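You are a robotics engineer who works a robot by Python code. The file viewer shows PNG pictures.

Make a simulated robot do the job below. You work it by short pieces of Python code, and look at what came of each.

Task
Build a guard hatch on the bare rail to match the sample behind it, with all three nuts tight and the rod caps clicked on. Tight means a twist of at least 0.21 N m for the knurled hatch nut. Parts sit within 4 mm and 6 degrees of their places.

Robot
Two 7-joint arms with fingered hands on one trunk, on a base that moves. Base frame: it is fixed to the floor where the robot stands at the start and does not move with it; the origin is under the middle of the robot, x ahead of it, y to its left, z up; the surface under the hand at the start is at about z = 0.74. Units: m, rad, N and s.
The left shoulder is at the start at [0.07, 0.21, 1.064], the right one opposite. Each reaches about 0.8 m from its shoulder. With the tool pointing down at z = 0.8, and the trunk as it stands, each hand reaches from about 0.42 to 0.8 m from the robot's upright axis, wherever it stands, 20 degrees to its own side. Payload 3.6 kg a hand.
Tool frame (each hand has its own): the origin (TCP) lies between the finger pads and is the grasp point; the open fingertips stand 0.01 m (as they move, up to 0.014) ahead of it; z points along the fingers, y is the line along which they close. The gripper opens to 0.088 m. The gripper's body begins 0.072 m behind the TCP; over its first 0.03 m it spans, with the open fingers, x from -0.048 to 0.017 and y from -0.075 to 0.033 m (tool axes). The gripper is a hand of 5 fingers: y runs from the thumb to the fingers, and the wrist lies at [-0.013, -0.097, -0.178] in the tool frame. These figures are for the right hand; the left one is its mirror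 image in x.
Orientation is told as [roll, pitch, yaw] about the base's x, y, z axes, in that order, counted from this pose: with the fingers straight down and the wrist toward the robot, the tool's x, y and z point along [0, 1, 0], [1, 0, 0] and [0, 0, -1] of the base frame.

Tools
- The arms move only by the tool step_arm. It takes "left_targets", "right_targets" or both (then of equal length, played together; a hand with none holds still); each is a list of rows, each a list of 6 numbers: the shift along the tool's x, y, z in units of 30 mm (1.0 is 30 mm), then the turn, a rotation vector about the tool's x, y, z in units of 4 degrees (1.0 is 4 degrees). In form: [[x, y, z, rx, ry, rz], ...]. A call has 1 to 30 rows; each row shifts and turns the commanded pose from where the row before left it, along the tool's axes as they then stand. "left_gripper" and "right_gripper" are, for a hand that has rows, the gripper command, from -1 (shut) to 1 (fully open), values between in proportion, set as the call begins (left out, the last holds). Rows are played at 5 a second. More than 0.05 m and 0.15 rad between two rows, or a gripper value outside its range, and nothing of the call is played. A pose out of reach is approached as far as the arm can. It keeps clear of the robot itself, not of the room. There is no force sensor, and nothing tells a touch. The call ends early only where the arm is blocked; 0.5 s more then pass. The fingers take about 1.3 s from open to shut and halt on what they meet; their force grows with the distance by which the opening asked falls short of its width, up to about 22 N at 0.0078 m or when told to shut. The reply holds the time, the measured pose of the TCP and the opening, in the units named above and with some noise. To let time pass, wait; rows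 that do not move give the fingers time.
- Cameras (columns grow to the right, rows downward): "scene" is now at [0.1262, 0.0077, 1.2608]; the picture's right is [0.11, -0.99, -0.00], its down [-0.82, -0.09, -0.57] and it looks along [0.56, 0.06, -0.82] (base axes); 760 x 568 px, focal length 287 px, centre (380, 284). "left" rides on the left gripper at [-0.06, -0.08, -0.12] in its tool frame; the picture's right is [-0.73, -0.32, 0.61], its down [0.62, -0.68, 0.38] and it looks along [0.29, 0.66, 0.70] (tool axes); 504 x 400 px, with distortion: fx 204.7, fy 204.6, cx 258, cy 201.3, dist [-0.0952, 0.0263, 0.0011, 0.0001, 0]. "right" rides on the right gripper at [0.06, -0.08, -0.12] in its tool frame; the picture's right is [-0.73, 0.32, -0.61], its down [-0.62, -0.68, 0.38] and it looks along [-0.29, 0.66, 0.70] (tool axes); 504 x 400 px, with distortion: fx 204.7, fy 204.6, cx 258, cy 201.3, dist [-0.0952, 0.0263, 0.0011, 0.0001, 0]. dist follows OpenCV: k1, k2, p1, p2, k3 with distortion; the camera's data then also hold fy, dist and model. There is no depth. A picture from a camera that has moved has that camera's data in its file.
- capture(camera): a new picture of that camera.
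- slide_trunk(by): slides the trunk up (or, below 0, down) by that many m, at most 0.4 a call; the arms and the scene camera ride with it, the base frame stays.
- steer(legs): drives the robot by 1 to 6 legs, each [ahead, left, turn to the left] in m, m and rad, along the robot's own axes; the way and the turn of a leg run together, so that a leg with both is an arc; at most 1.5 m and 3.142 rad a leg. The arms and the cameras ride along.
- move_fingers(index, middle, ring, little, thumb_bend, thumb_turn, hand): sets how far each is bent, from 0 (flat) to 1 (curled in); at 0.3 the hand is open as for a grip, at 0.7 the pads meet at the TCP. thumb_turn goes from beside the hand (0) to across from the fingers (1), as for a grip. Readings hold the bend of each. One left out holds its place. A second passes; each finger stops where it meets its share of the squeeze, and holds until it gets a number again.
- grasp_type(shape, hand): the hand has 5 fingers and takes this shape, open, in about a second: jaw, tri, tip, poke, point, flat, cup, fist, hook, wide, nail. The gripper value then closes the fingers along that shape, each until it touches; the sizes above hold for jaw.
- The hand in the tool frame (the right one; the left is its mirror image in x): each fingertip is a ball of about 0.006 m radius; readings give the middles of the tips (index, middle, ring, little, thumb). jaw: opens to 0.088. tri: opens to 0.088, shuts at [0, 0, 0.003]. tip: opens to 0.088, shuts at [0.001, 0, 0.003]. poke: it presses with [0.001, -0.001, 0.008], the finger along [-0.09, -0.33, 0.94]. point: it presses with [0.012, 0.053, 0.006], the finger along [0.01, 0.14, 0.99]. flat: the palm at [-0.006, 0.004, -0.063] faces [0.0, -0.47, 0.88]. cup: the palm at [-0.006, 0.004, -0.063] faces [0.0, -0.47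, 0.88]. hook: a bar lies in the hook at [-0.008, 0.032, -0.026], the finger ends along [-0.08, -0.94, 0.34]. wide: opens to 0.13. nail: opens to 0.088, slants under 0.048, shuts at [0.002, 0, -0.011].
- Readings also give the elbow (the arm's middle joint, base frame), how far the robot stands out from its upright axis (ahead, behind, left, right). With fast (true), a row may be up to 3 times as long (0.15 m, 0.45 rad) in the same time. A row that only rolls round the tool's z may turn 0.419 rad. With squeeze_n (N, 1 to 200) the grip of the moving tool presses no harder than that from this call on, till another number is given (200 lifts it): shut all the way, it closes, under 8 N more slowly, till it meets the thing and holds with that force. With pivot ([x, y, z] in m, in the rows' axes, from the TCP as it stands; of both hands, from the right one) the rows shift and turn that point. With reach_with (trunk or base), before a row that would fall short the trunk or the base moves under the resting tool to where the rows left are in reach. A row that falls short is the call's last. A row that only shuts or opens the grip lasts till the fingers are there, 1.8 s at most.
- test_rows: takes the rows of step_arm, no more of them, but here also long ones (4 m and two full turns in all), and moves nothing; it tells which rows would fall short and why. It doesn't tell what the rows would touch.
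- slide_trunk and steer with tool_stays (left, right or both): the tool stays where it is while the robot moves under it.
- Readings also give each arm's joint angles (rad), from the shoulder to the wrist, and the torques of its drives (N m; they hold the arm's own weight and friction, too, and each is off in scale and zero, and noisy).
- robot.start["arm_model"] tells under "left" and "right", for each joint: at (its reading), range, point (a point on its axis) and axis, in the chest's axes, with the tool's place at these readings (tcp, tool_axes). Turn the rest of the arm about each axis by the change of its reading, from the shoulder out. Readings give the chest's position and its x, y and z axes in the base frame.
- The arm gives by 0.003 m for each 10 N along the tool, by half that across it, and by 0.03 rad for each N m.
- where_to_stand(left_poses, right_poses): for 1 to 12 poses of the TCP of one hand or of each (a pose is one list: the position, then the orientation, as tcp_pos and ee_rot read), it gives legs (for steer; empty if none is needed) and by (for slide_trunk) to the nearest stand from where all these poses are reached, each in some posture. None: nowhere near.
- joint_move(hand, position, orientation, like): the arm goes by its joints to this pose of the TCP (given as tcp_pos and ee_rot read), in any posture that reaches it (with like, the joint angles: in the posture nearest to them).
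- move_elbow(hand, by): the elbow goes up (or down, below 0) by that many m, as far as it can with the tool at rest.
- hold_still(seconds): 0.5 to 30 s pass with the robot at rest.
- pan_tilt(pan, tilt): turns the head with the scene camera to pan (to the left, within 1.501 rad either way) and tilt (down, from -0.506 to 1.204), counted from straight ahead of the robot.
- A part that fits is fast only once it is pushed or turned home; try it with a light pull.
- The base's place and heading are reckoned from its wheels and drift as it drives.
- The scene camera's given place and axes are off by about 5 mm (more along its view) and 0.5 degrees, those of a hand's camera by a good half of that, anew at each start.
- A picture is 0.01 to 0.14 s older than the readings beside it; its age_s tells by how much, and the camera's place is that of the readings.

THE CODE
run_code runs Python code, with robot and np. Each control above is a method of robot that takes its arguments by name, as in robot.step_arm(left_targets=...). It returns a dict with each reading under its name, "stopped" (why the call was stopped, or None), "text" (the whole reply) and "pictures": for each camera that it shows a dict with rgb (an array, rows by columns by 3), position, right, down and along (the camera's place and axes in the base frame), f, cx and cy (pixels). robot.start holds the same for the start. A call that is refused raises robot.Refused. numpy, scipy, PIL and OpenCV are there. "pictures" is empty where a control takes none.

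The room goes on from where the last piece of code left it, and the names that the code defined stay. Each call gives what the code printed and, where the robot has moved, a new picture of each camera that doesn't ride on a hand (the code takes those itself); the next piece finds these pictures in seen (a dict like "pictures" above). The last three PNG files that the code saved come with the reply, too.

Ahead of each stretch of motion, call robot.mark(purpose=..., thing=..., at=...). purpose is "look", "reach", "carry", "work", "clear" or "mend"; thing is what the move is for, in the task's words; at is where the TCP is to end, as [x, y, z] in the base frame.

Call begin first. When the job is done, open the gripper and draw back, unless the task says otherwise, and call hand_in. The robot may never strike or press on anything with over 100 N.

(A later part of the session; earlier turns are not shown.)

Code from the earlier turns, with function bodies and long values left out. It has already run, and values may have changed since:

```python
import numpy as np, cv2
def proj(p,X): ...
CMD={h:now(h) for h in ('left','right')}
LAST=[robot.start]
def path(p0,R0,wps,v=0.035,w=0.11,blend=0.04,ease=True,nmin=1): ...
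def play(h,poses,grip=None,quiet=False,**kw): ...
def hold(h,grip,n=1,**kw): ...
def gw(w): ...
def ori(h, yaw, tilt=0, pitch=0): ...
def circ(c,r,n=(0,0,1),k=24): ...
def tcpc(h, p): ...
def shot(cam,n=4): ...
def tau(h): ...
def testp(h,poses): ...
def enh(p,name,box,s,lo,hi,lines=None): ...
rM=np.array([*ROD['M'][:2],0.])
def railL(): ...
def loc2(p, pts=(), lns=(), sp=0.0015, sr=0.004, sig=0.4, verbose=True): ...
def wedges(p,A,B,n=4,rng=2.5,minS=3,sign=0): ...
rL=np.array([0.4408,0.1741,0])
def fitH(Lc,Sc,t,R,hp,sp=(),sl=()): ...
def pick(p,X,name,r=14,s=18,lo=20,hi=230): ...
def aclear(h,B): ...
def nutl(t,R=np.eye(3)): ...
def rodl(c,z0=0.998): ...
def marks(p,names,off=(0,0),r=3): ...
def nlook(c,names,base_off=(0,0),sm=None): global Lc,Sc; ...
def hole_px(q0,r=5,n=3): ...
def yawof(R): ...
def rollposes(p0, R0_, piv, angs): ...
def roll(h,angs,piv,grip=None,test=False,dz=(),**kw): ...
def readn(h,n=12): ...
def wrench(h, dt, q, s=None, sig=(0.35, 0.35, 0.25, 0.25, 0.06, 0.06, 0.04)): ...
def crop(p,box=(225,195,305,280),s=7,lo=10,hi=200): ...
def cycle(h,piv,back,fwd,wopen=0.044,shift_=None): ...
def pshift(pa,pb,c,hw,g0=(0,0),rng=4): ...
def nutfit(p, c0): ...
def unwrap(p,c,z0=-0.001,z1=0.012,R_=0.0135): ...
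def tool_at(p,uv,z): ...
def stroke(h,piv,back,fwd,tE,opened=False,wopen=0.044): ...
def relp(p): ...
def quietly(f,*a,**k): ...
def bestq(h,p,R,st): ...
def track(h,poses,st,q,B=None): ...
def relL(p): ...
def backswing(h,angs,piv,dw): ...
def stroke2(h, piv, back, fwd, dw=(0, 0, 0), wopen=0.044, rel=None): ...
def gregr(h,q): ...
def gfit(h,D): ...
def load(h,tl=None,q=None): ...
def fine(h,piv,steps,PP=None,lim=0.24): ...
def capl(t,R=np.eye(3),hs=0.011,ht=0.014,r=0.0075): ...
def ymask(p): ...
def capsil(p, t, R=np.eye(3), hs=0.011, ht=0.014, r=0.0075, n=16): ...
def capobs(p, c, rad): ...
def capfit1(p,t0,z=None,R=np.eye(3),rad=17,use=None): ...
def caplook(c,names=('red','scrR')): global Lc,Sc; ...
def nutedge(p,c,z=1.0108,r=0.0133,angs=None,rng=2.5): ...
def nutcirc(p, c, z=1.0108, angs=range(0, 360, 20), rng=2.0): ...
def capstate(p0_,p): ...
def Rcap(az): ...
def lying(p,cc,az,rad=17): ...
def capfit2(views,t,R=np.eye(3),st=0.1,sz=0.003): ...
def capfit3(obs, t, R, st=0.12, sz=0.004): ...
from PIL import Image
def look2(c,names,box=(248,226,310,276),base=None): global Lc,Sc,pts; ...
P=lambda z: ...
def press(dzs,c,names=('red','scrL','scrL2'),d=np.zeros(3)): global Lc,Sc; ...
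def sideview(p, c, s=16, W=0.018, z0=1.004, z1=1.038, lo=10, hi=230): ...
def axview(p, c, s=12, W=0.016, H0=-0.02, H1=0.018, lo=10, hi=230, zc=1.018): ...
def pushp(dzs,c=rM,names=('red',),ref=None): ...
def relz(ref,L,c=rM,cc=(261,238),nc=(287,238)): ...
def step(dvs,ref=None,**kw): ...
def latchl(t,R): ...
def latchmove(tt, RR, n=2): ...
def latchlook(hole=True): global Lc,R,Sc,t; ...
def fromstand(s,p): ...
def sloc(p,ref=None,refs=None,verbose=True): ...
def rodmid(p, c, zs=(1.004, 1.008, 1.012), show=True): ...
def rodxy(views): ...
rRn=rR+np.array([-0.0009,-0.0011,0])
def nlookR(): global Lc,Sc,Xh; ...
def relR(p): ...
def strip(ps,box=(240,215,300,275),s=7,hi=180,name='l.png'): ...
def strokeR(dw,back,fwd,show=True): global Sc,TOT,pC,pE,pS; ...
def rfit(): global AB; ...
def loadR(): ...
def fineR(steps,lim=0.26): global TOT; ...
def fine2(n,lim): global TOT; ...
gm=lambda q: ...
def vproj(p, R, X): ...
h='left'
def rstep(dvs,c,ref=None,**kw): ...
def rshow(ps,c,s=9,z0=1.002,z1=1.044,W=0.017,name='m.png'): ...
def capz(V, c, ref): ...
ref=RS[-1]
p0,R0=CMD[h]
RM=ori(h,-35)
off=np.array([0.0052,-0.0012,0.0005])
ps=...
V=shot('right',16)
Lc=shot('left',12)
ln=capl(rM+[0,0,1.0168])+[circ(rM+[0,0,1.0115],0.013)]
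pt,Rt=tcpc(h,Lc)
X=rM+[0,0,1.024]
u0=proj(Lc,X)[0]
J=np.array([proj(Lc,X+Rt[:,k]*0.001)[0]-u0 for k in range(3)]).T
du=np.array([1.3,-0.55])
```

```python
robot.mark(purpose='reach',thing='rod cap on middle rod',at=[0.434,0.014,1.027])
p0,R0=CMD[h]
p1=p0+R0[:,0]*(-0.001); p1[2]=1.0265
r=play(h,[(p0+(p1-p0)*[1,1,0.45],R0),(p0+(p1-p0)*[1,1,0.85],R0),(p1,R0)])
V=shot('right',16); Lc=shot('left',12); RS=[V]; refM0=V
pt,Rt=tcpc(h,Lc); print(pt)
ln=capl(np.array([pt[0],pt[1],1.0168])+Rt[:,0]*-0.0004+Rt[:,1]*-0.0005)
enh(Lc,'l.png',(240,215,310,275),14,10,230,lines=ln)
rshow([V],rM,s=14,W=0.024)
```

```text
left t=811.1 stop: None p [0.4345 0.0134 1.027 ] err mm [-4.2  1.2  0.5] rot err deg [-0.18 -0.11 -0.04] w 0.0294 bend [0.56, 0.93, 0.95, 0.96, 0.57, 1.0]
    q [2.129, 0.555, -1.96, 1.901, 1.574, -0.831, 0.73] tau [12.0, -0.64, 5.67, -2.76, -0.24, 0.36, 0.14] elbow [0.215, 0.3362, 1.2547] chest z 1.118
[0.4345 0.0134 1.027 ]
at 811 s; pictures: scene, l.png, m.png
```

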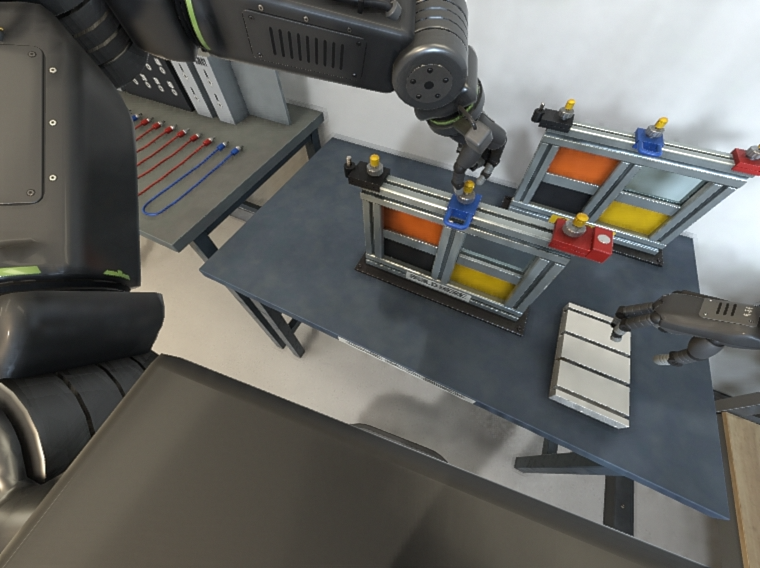

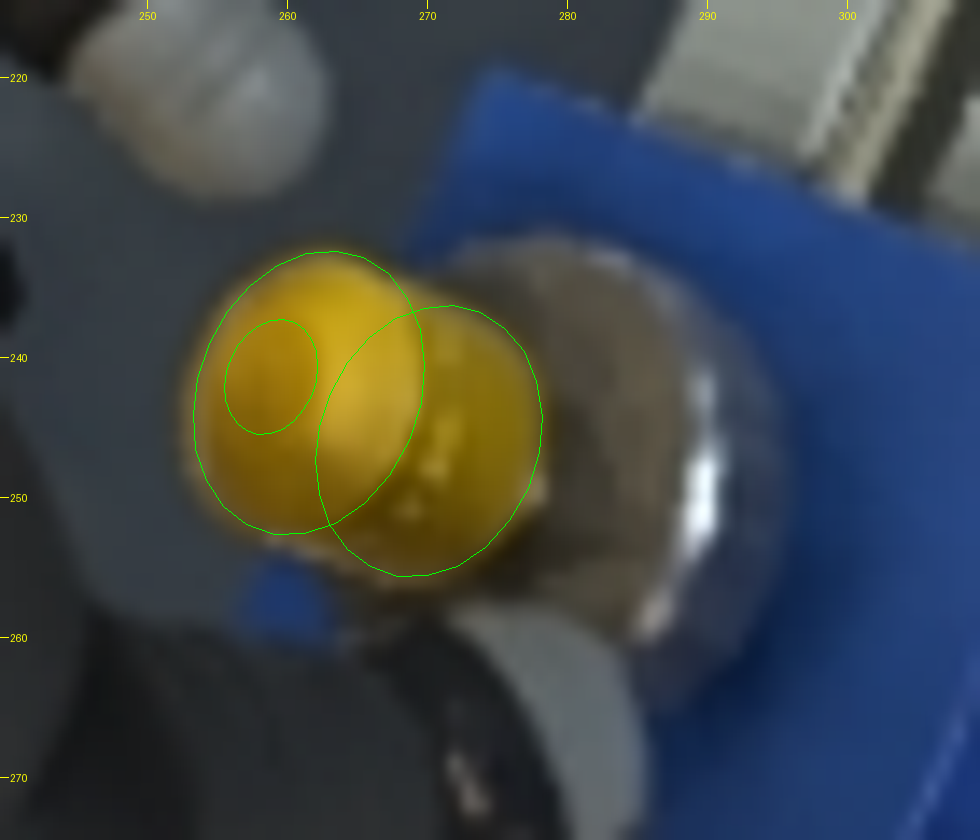

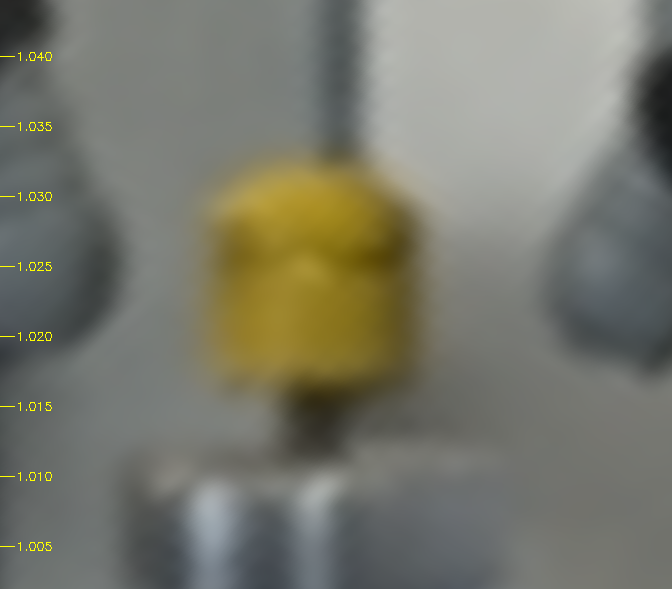

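```python
robot.mark(purpose='work',thing='click rod cap on middle rod home',at=[0.434,0.014,1.021])
tc0=tau(h).copy()
p0,R0=CMD[h]
r=play(h,[(p0+[0,0,-0.001],R0)],grip=-1,squeeze_n=14,quiet=True)
r=hold(h,-1,1,squeeze_n=14)
x=quietly(wrench,h,tau(h)-tc0,LAST[0][h+'_joint angles']); print(np.round(x,2), LAST[0]['left_fingertips'])
V=shot('right',24); RS=[V]; refM=V; LM0=shot('left',12)
print(capz(V,rM,refM0))
rshow([refM0,V],rM,s=14,W=0.02)
```

```text
left t=813.0 stop: None p [0.4335 0.0125 1.0256] err mm [-5.2  0.3  0.1] rot err deg [-0.03 -0.01 -0.07] w 0.0083 bend [0.67, 0.98, 0.99, 1.0, 0.65, 1.0]
    q [2.128, 0.555, -1.96, 1.902, 1.571, -0.831, 0.731] tau [12.2, -0.44, 5.94, -2.98, -0.18, 0.33, 0.06] elbow [0.215, 0.3362, 1.2547] chest z 1.118
[ 0.27 -0.91 -1.02  0.02 -0.03  0.1 ] [[-0.0014, 0.0087, 0.0039], [0.0069, -0.0024, -0.0465], [0.0201, -0.0056, -0.0511], [0.0301, -0.0071, -0.0575], [-0.0004, -0.0118, 0.0017]]
(1.08, 0.26, 0.2)
at 813 s; pictures: scene, m.png
```

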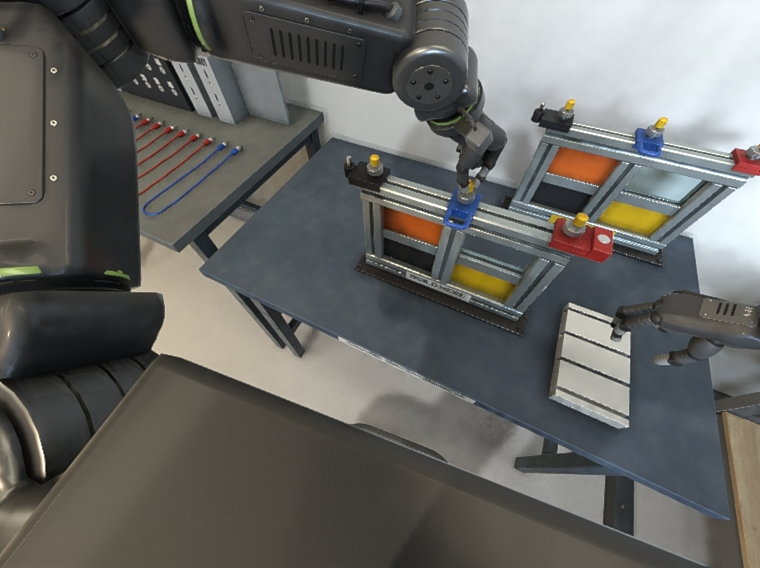

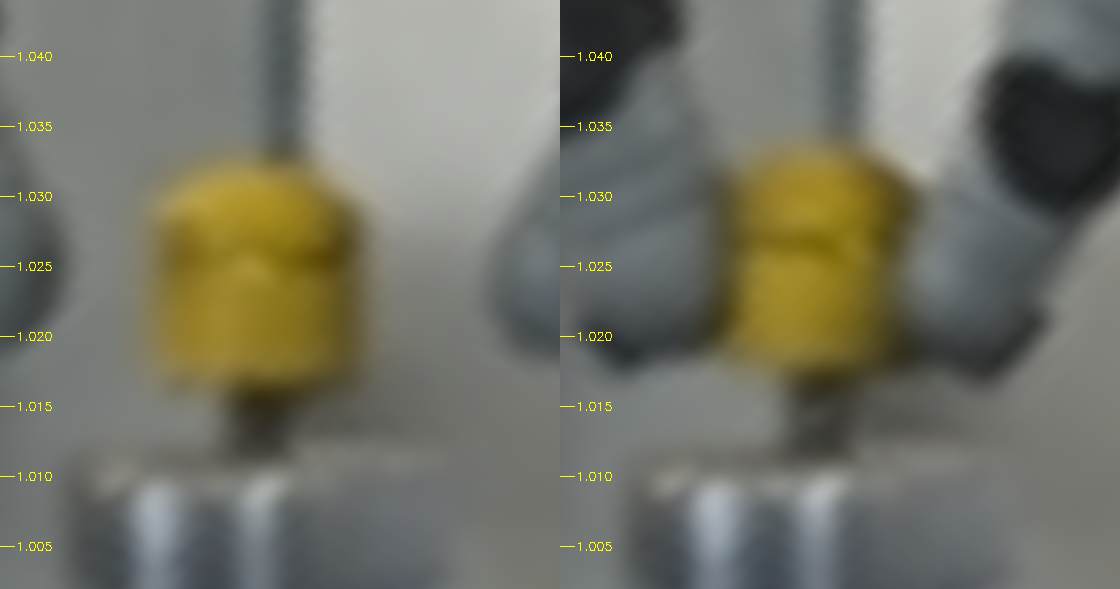

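```python
x=rstep([(0,0,-2),(0,0,-4),(0,0,-5.5)],rM,squeeze_n=14); print(capz(RS[-1],rM,refM0),capz(RS[-1],rM,refM))
rshow([refM0,refM,RS[-1]],rM,s=11,W=0.018)
```

```text
cmd z 1020.0 tcp [ 434.6   12.4 1023.9] F [1.2 0.2 5.7] w 0.0084 index [-0.0014, 0.0087, 0.0039] thumb [-0.0004, -0.0118, 0.0017] None
(-0.01, 0.3, 0.21) (-1.54, 0.21, 0.22)
at 814 s; pictures: scene, m.png
```

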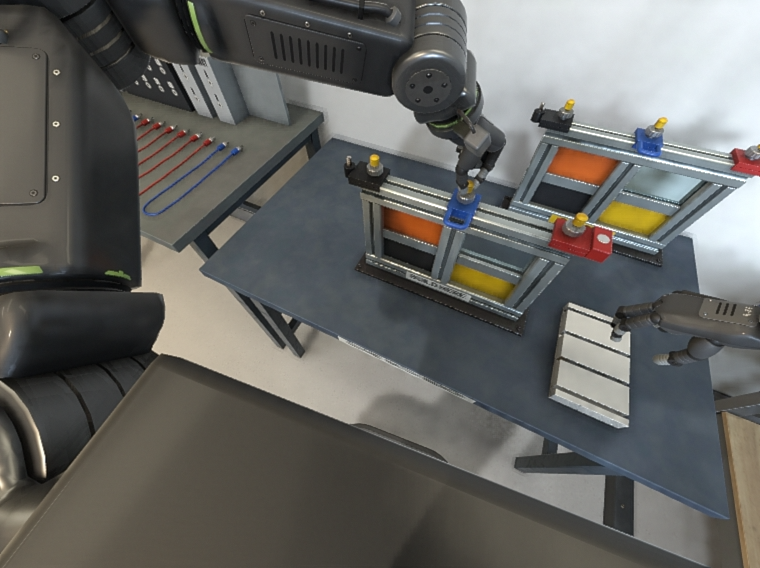

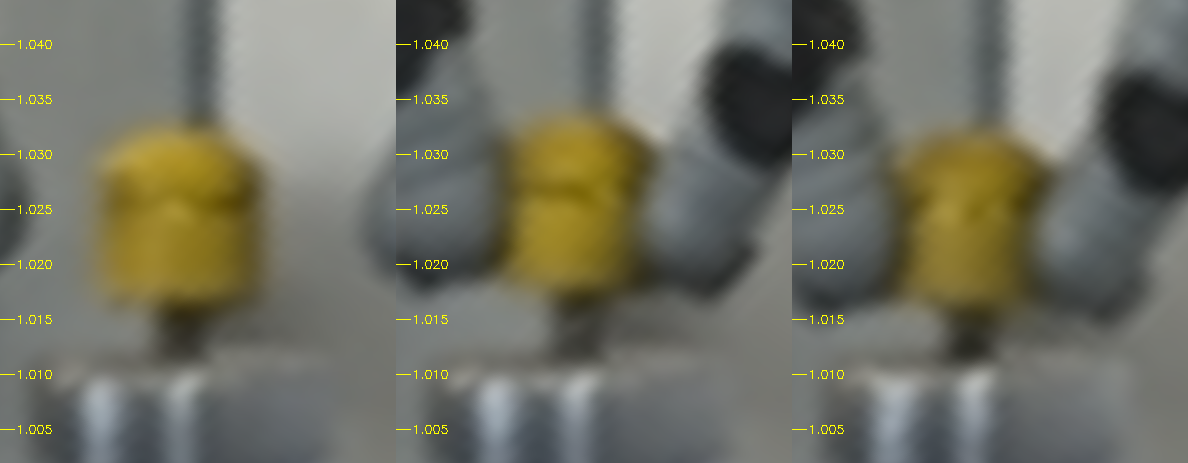

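```python
refM1=RS[-1]
x=rstep([(0,0,-1.5),(0,0,-3.5)],rM,squeeze_n=14); print(capz(RS[-1],rM,refM0),capz(RS[-1],rM,refM1))
rshow([refM0,refM1,RS[-1]],rM,s=11,W=0.018)
```

```text
cmd z 1016.5 tcp [ 434.3   12.5 1021.8] F [ 2.1 -0.6  8.6] w 0.0086 index [-0.0014, 0.0087, 0.0039] thumb [-0.0004, -0.0118, 0.0017] None
(-0.79, 0.27, 0.28) (-0.74, 0.3, 0.22)
at 815 s; pictures: scene, m.png
```

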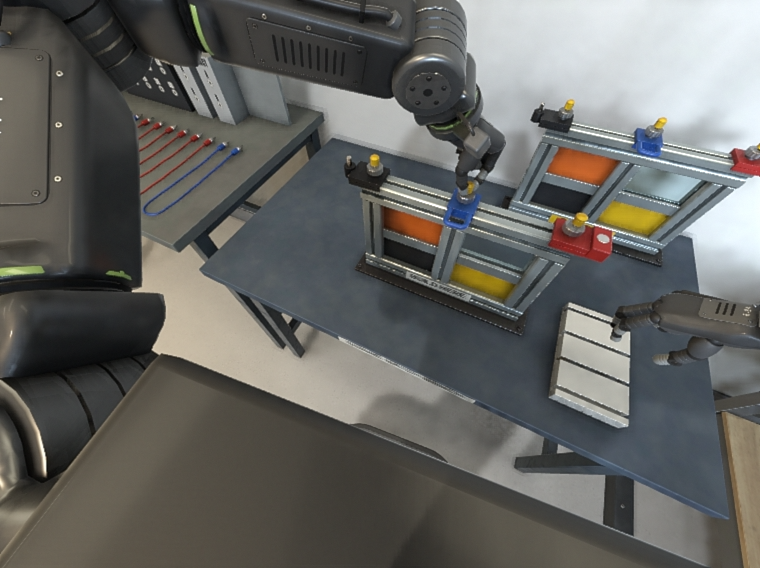

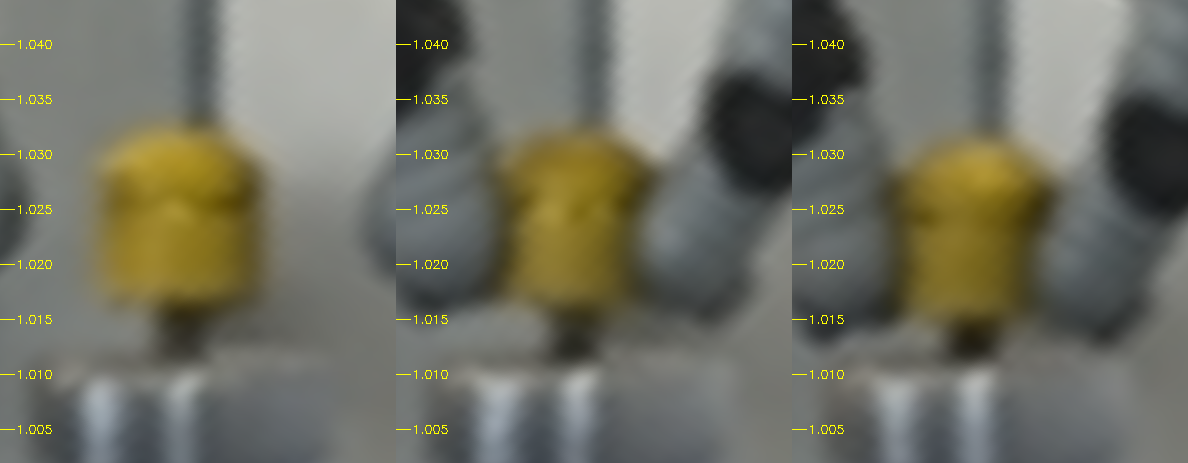

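```python
refM2=RS[-1]
x=rstep([(0,0,-1.2),(0,0,-2.5)],rM,squeeze_n=14); print(capz(RS[-1],rM,refM0),capz(RS[-1],rM,refM2))
rshow([refM0,refM2,RS[-1]],rM,s=11,W=0.018)
```

```text
cmd z 1014.0 tcp [ 433.9   12.6 1020.9] F [ 1.8 -0.5 13.1] w 0.0087 index [-0.0014, 0.0087, 0.0039] thumb [-0.0004, -0.0118, 0.0017] None
(-0.7, 0.29, 0.33) (0.28, 0.16, 0.23)
at 815 s; pictures: scene, m.png
```

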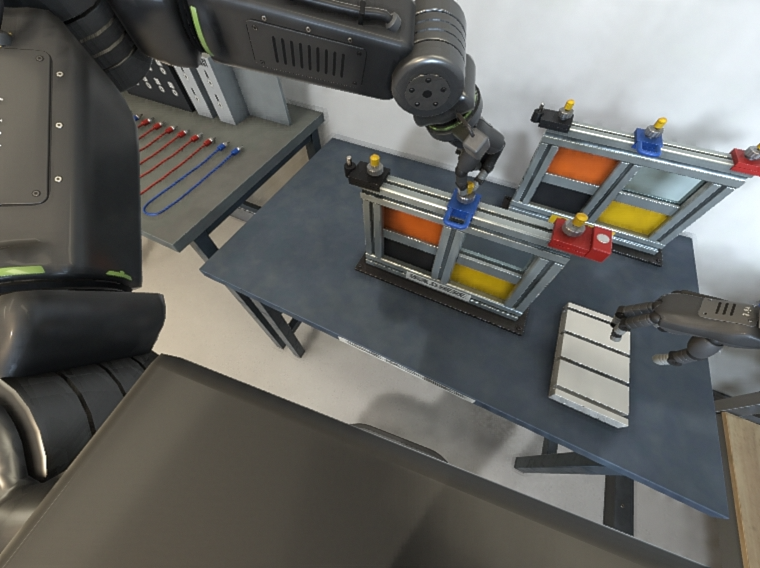

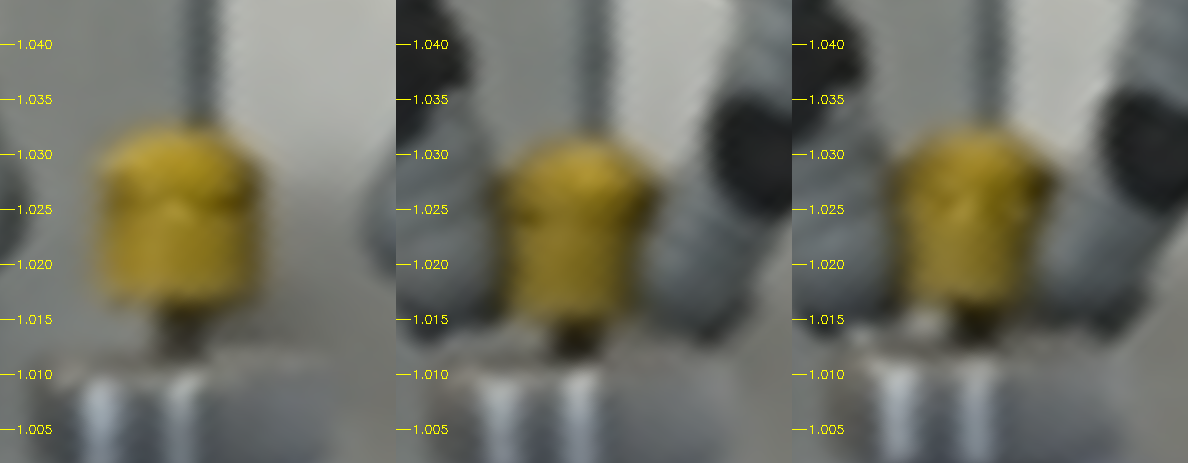

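```python
robot.mark(purpose='work',thing='rod cap on middle rod: unload, light pull check',at=[0.434,0.014,1.023])
x=rstep([(0,0,3),(0,0,6),(0,0,8.5),(0,0,9.5)],rM,squeeze_n=14); print(capz(RS[-1],rM,refM0),capz(RS[-1],rM,refM2))
rshow([refM0,refM2,RS[-1]],rM,s=11,W=0.018)
```

```text
cmd z 1023.5 tcp [ 434.1   12.5 1022.9] F [ 2.1 -0.8 -3.4] w 0.0086 index [-0.0015, 0.0085, 0.0026] thumb [-0.0004, -0.0118, 0.0017] None
(-0.65, 0.27, 0.25) (0.14, 0.14, 0.26)
at 816 s; pictures: scene, m.png
```

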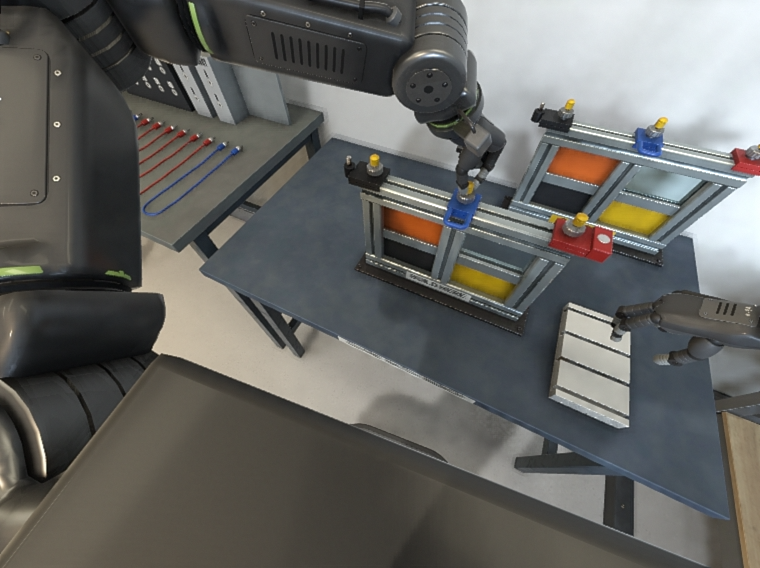

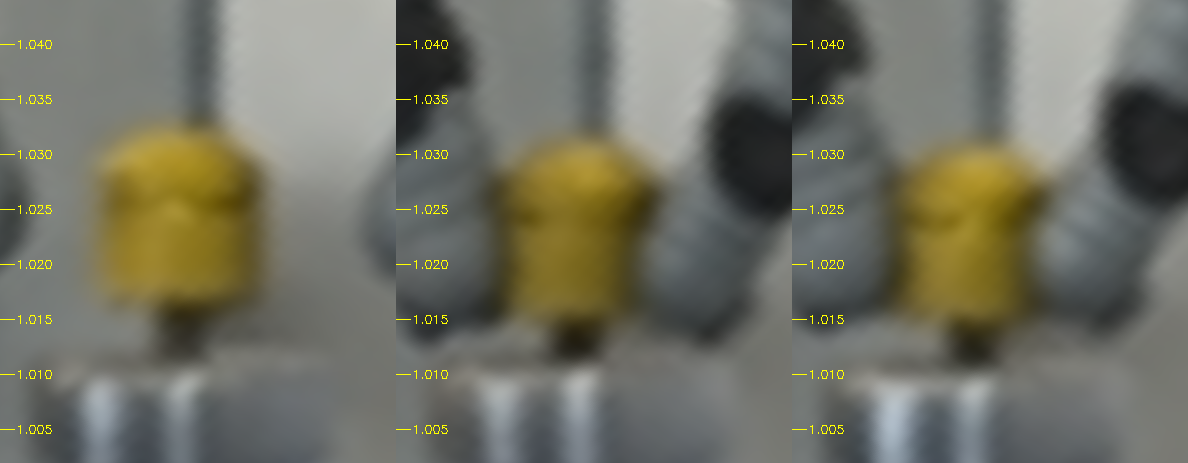

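```python
robot.mark(purpose='clear',thing='rod cap on middle rod',at=[0.434,0.014,1.05])
r=hold(h,gw(0.030),1,squeeze_n=200)
V=shot('right',24); print(capz(V,rM,refM0)); VM=V
Lc=shot('left',12)
p0,R0=CMD[h]; RL=ori(h,-28)
offL=np.array([0.0045,-0.0012,-0.0005])
psL=[(p0+[0,0,0.010],R0),(p0+[0,0,0.024],R0)]+path(p0+[0,0,0.024],R0,[(p0+[0,0.012,0.038],R0),(rL+[0,-0.01,1.060]+offL,RL),(rL+[0,0,1.046]+offL,RL)],0.03,0.11,0.02)
print(testp(h,psL))
Image.fromarray(np.concatenate([sideview(V,c,s=11,W=0.019,z0=1.0,z1=1.045,lo=0,hi=220) for c in (rRn,rM,rL)],1)).save('m.png')
```

```text
left t=818.0 stop: None p [0.4339 0.0129 1.0232] err mm [-4.8  0.8 -0.3] rot err deg [-0.01 -0.02 -0.09] w 0.0313 bend [0.56, 0.93, 0.95, 0.98, 0.55, 1.0]
    q [2.119, 0.557, -1.957, 1.904, 1.562, -0.831, 0.735] tau [12.2, -0.52, 5.9, -2.97, -0.17, 0.32, 0.09] elbow [0.2154, 0.3392, 1.2523] chest z 1.1183
(-1.03, 0.18, 0.2)
every row is in reach
at 818 s; pictures: scene, m.png
```

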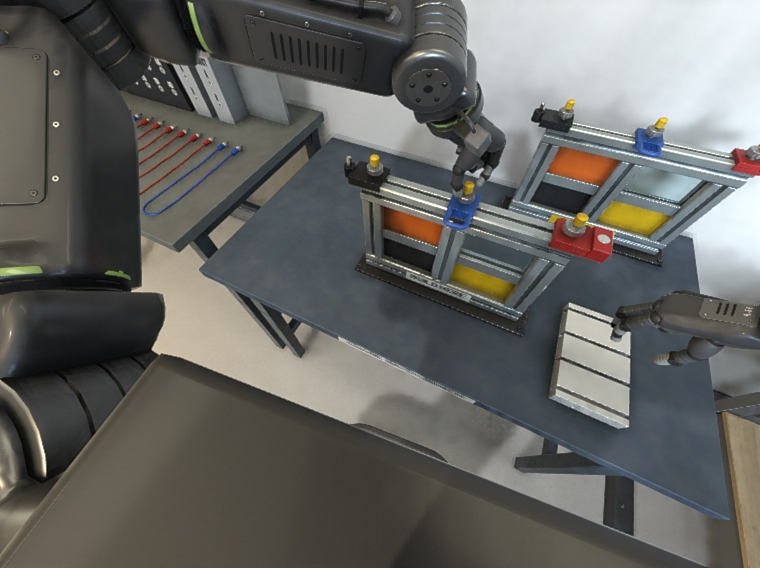

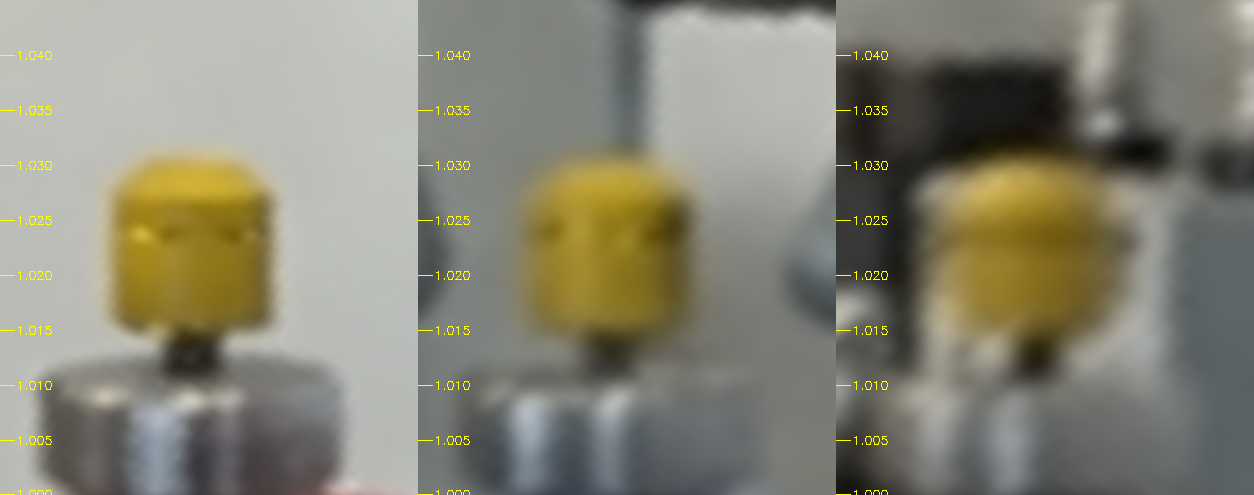

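```python
robot.mark(purpose='reach',thing='rod cap on left rod',at=[0.441,0.174,1.046])
r=play(h,psL)
V=shot('right',24); Lc=shot('left',12); refL00=V
ln=capl(rL+[0,0,1.0157])+[circ(rL+[0,0,1.0115],0.013)]
enh(Lc,'l.png',(255,230,320,280),14,10,230,lines=ln)
Image.fromarray(sideview(V,rL,s=11,W=0.03,z0=1.0,z1=1.06,lo=0,hi=220)).save('m.png')
print(tcpc(h,Lc))
```

```text
left t=821.0 stop: None p [0.4402 0.1743 1.0456] err mm [-5.1  1.4  0.1] rot err deg [ 0.07  0.08 -0.27] w 0.0313 bend [0.56, 0.93, 0.95, 0.96, 0.55, 1.0]
    q [2.164, 0.967, -1.986, 1.922, 1.669, -0.935, 0.4] tau [10.21, -3.3, 6.12, -2.33, -0.13, 0.48, 0.12] elbow [0.1369, 0.4285, 1.2245] chest z 1.1238
(array([0.4402, 0.1743, 1.0456]), array([[ 0.4736,  0.8808, -0.0015],
       [ 0.8808, -0.4736,  0.0013],
       [ 0.0004, -0.0019, -1.    ]]))
at 821 s; pictures: scene, l.png, m.png
```

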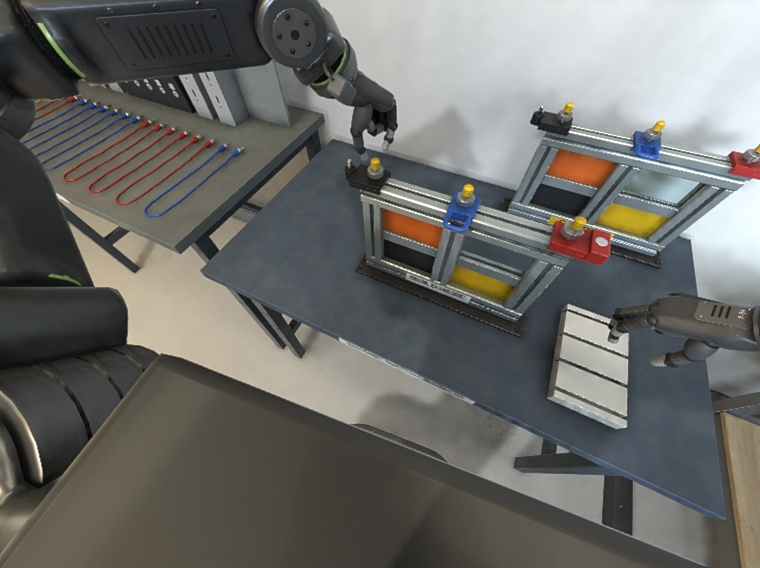

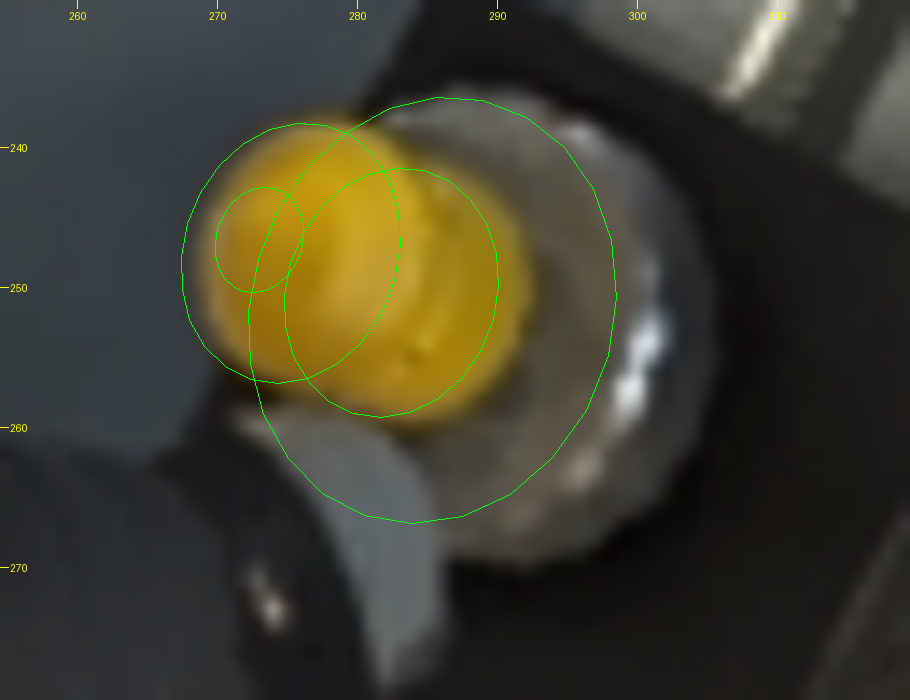

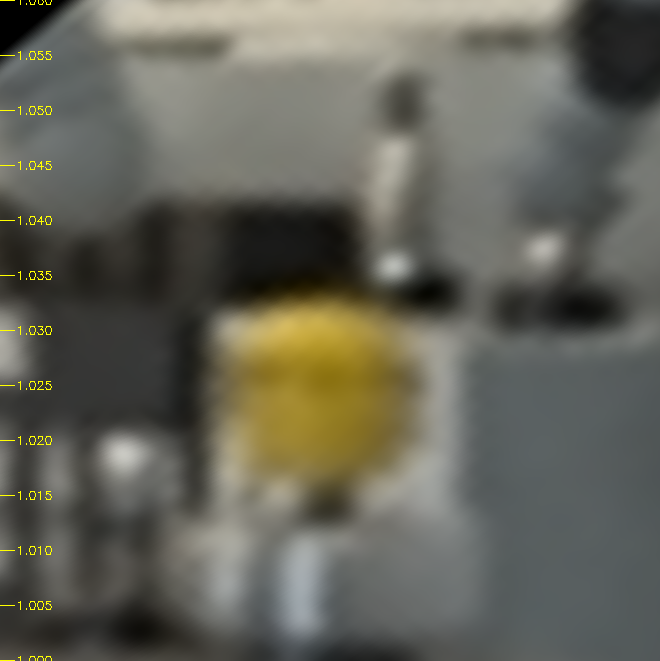

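```python
robot.mark(purpose='reach',thing='rod cap on left rod',at=[0.441,0.174,1.025])
p0,R0=CMD[h]
p1=p0+R0[:,0]*(-0.001)+np.array([-0.0004,0,0]); p1[2]=1.025
r=play(h,[(p0+(p1-p0)*[1,1,0.45],R0),(p0+(p1-p0)*[1,1,0.85],R0),(p1,R0)])
V=shot('right',24); Lc=shot('left',12); RS=[V]; refL0=V; LL0=Lc
pt,Rt=tcpc(h,Lc); print(pt)
ln=capl(np.array([pt[0],pt[1],1.0157])+Rt[:,0]*-0.0004+Rt[:,1]*-0.0005)
enh(Lc,'l.png',(240,215,310,275),14,10,230,lines=ln)
rshow([V],rL,s=14,W=0.024)
```

```text
left t=822.1 stop: None p [0.4381 0.1718 1.0254] err mm [-6.4 -0.2  0.4] rot err deg [ 0.01  0.08 -0.3 ] w 0.0313 bend [0.56, 0.93, 0.95, 0.96, 0.55, 1.0]
    q [2.128, 0.974, -2.002, 1.948, 1.613, -0.899, 0.431] tau [10.47, -3.15, 6.23, -2.51, -0.14, 0.49, 0.1] elbow [0.1414, 0.4296, 1.2171] chest z 1.1238
[0.4381 0.1718 1.0254]
at 822 s; pictures: scene, l.png, m.png
```

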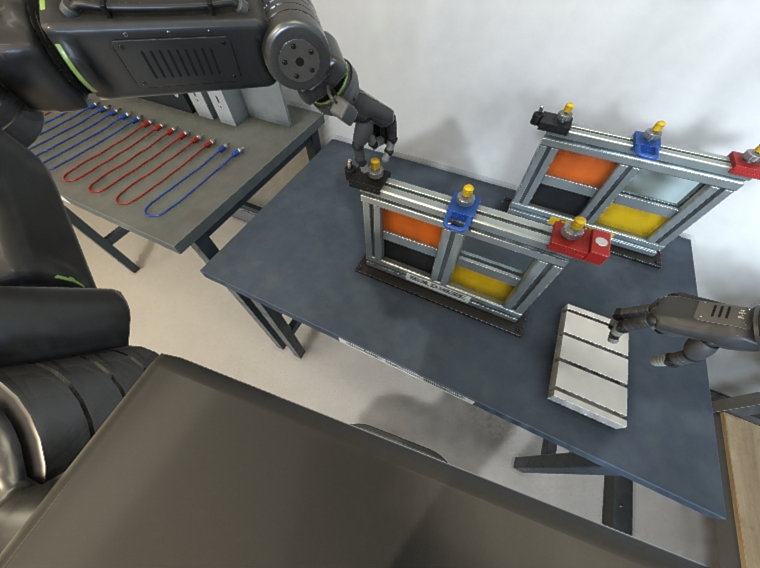

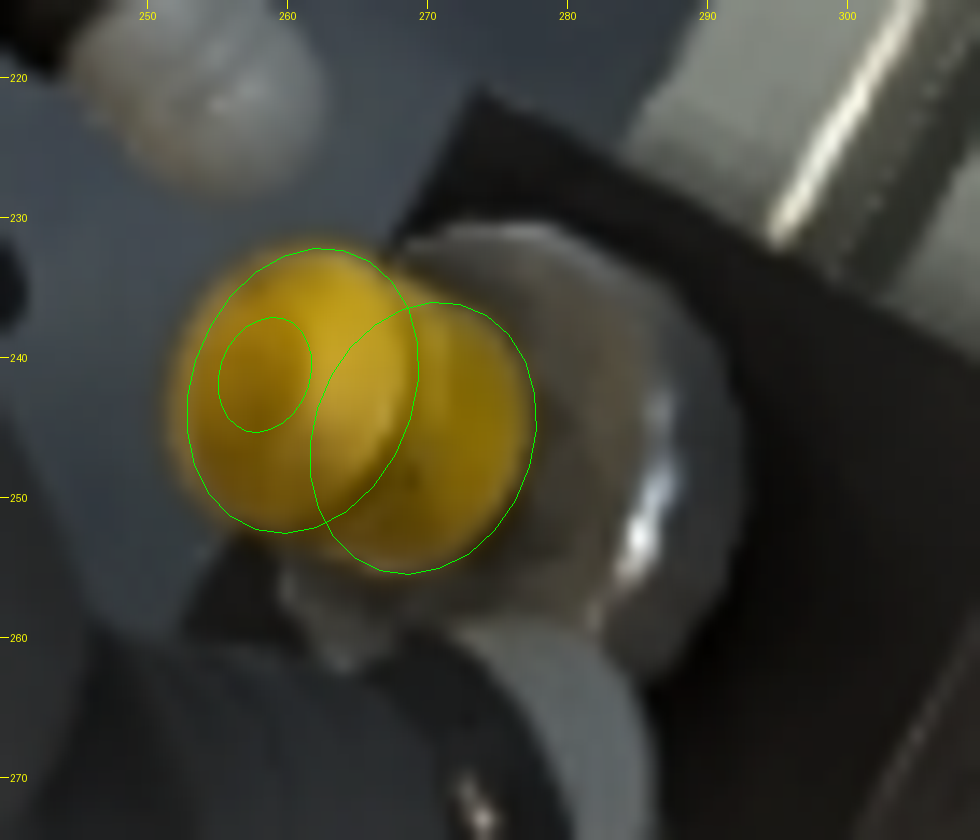

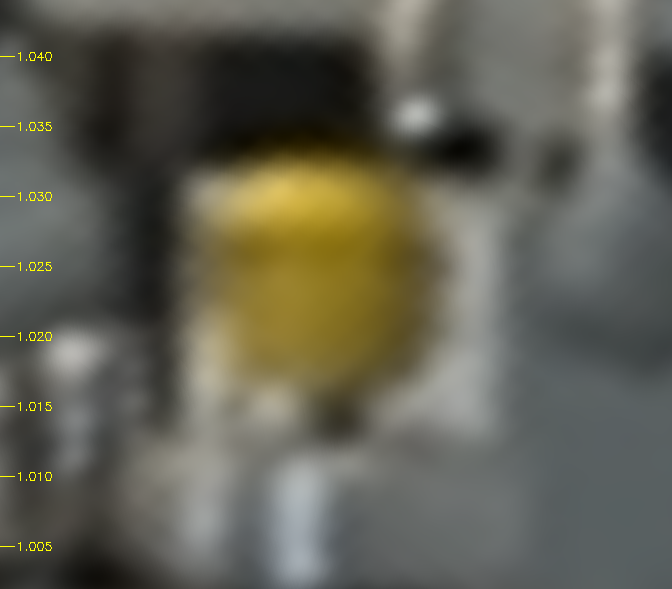

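```python
robot.mark(purpose='work',thing='press rod cap on left rod home',at=[0.440,0.173,1.020])
tc0=tau(h).copy()
p0,R0=CMD[h]
r=play(h,[(p0+R0[:,0]*0.0005+R0[:,1]*0.0005,R0)],grip=-1,squeeze_n=14,quiet=True)
r=hold(h,-1,1,squeeze_n=14)
x=quietly(wrench,h,tau(h)-tc0,LAST[0][h+'_joint angles']); print(np.round(x,2), LAST[0]['left_fingertips'])
V=shot('right',24); RS=[V]; refL=V; LL1=shot('left',12)
print(capz(V,rL,refL0))
rshow([refL0,V],rL,s=14,W=0.02)
enh(LL1,'l.png',(240,215,310,275),14,10,230)
```

```text
left t=824.4 stop: None p [0.4398 0.1727 1.0248] err mm [-5.3  0.5 -0.2] rot err deg [ 0.02  0.08 -0.26] w 0.0113 bend [0.68, 1.0, 1.0, 1.0, 0.64, 1.0]
    q [2.126, 0.972, -2.0, 1.943, 1.614, -0.899, 0.428] tau [10.94, -2.51, 6.16, -2.34, 0.04, 0.43, 0.05] elbow [0.1421, 0.431, 1.2162] chest z 1.1238
[-0.16 -1.67 -0.95 -0.03 -0.06  0.09] [[-0.002, 0.009, 0.0029], [0.007, -0.0034, -0.0486], [0.0215, -0.0056, -0.053], [0.0302, -0.007, -0.0578], [0.0001, -0.0112, 0.0013]]
(1.99, 0.29, 0.22)
at 824 s; pictures: scene, m.png, l.png
```

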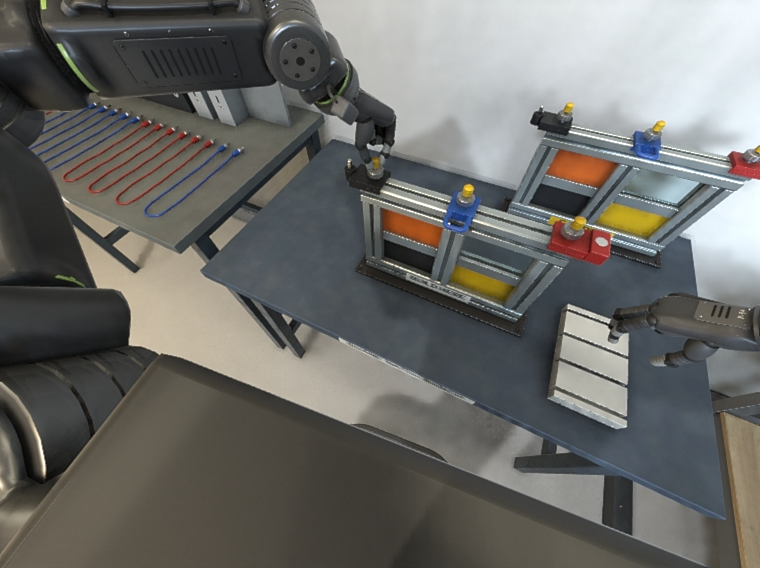

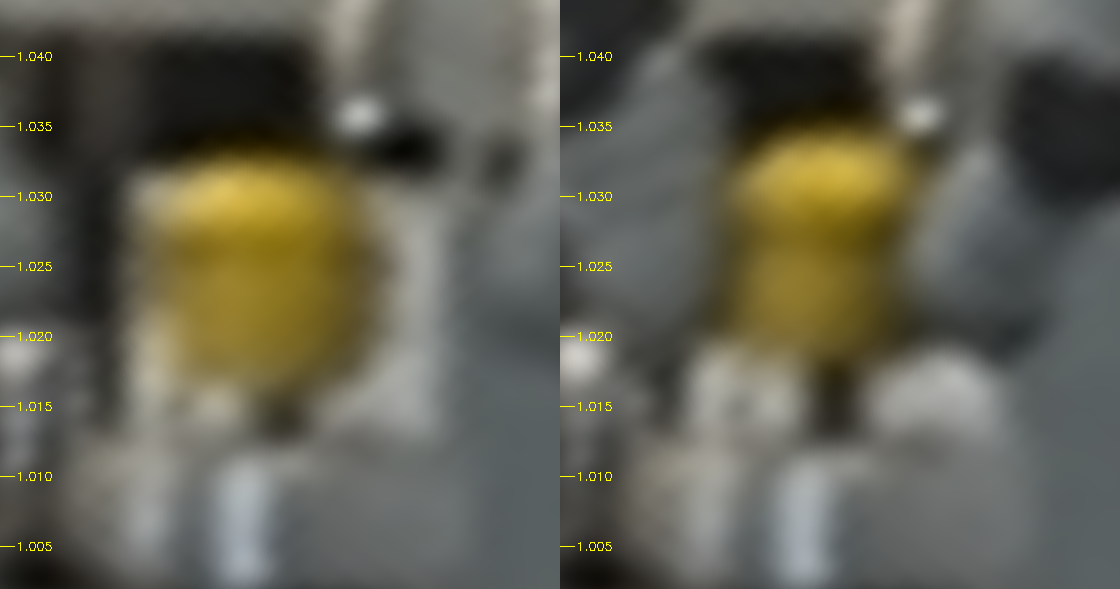

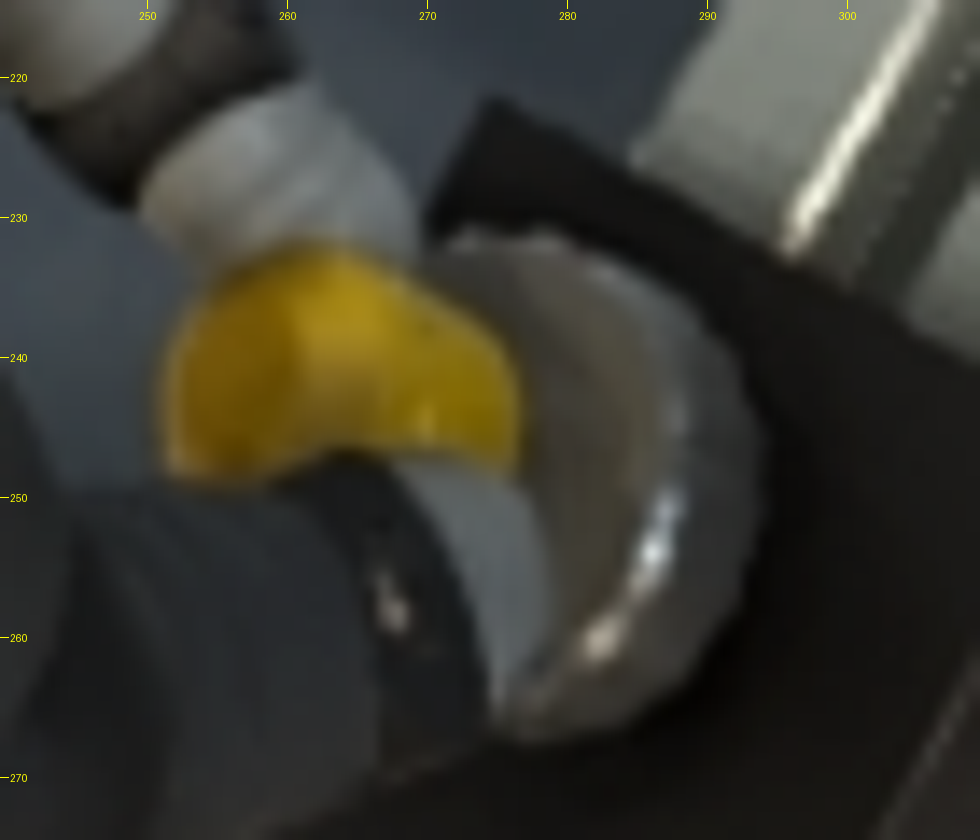

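```python
x=rstep([(0,0,-2),(0,0,-4),(0,0,-5.5)],rL,squeeze_n=14); print(capz(RS[-1],rL,refL0),capz(RS[-1],rL,refL))
refL1=RS[-1]; LL2=shot('left',12)
rshow([refL0,refL,RS[-1]],rL,s=11,W=0.018)
enh(LL2,'l.png',(240,215,310,275),14,10,230)
```

```text
cmd z 1019.5 tcp [ 440.1  170.6 1022. ] F [ 1.7 -2.4  3.9] w 0.011 index [-0.0006, 0.0082, 0.0021] thumb [-0.0065, -0.0087, 0.0008] None
(1.42, 0.42, 0.25) (-0.18, 0.36, 0.18)
at 826 s; pictures: scene, m.png, l.png
```

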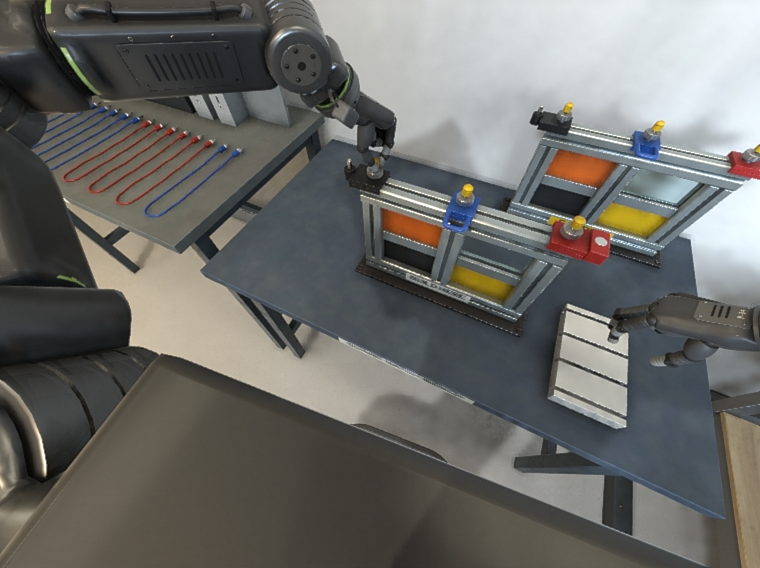

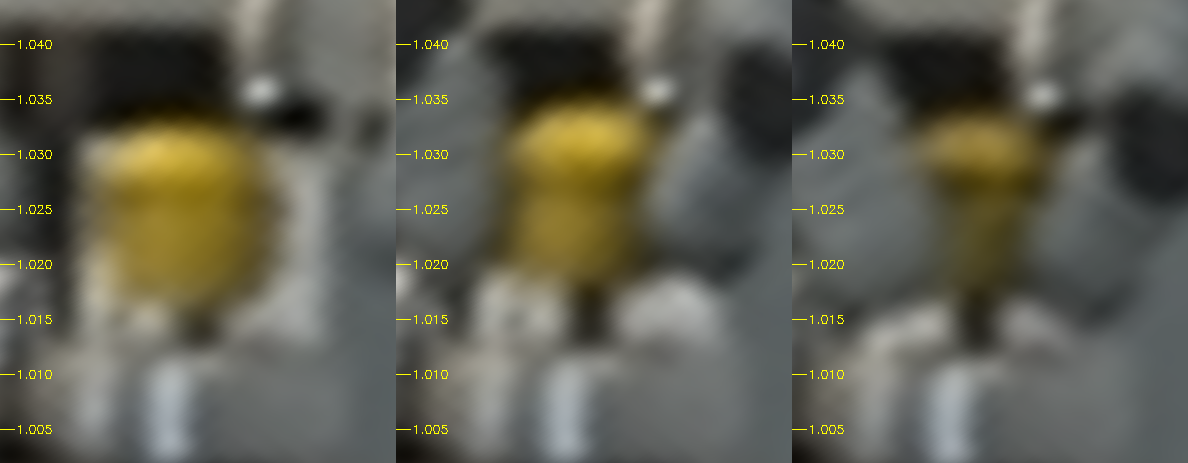

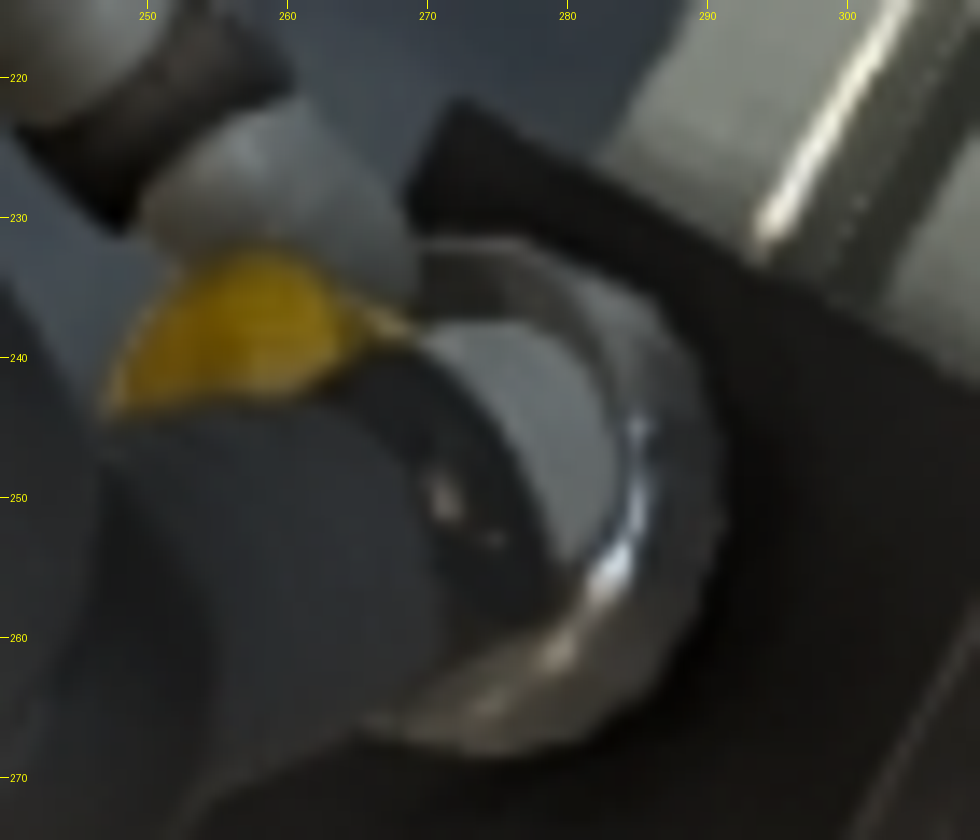

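```python
robot.mark(purpose='mend',thing='grip rod cap on left rod anew',at=[0.440,0.174,1.025])
p0,R0=CMD[h]
r=play(h,[(p0,R0)],grip=gw(0.028),squeeze_n=200,quiet=True)
r=play(h,[(p0+[0,0,0.003]+R0[:,0]*0.0005,R0),(p0+[0,0,0.0055]+R0[:,0]*0.001,R0)])
V=shot('right',24); Lc=shot('left',12); RS=[V]; refL2=V
print(capz(V,rL,refL0), LAST[0]['left_fingertips'])
pt,Rt=tcpc(h,Lc); print(pt)
ln=capl(np.array([pt[0],pt[1],1.0168])+Rt[:,0]*-0.0004+Rt[:,1]*-0.0005)
enh(Lc,'l.png',(240,215,310,275),14,10,230,lines=ln)
rshow([refL0,V],rL,s=14,W=0.02)
```

```text
left t=828.1 stop: None p [0.4405 0.1737 1.0243] err mm [-5.1  0.6 -0.7] rot err deg [-0.06  0.08 -0.17] w 0.0289 bend [0.56, 0.93, 0.95, 0.96, 0.57, 1.0]
    q [2.122, 0.974, -1.997, 1.939, 1.616, -0.901, 0.424] tau [11.21, -3.07, 6.61, -2.6, -0.03, 0.33, 0.06] elbow [0.1403, 0.4303, 1.2138] chest z 1.1238
(1.28, 0.23, 0.19) [[0.0004, 0.0204, 0.0032], [0.0079, -0.0021, -0.0403], [0.0215, -0.0061, -0.0474], [0.0309, -0.0069, -0.0517], [0.0001, -0.0206, 0.0021]]
[0.4405 0.1737 1.0243]
at 828 s; pictures: scene, l.png, m.png
```

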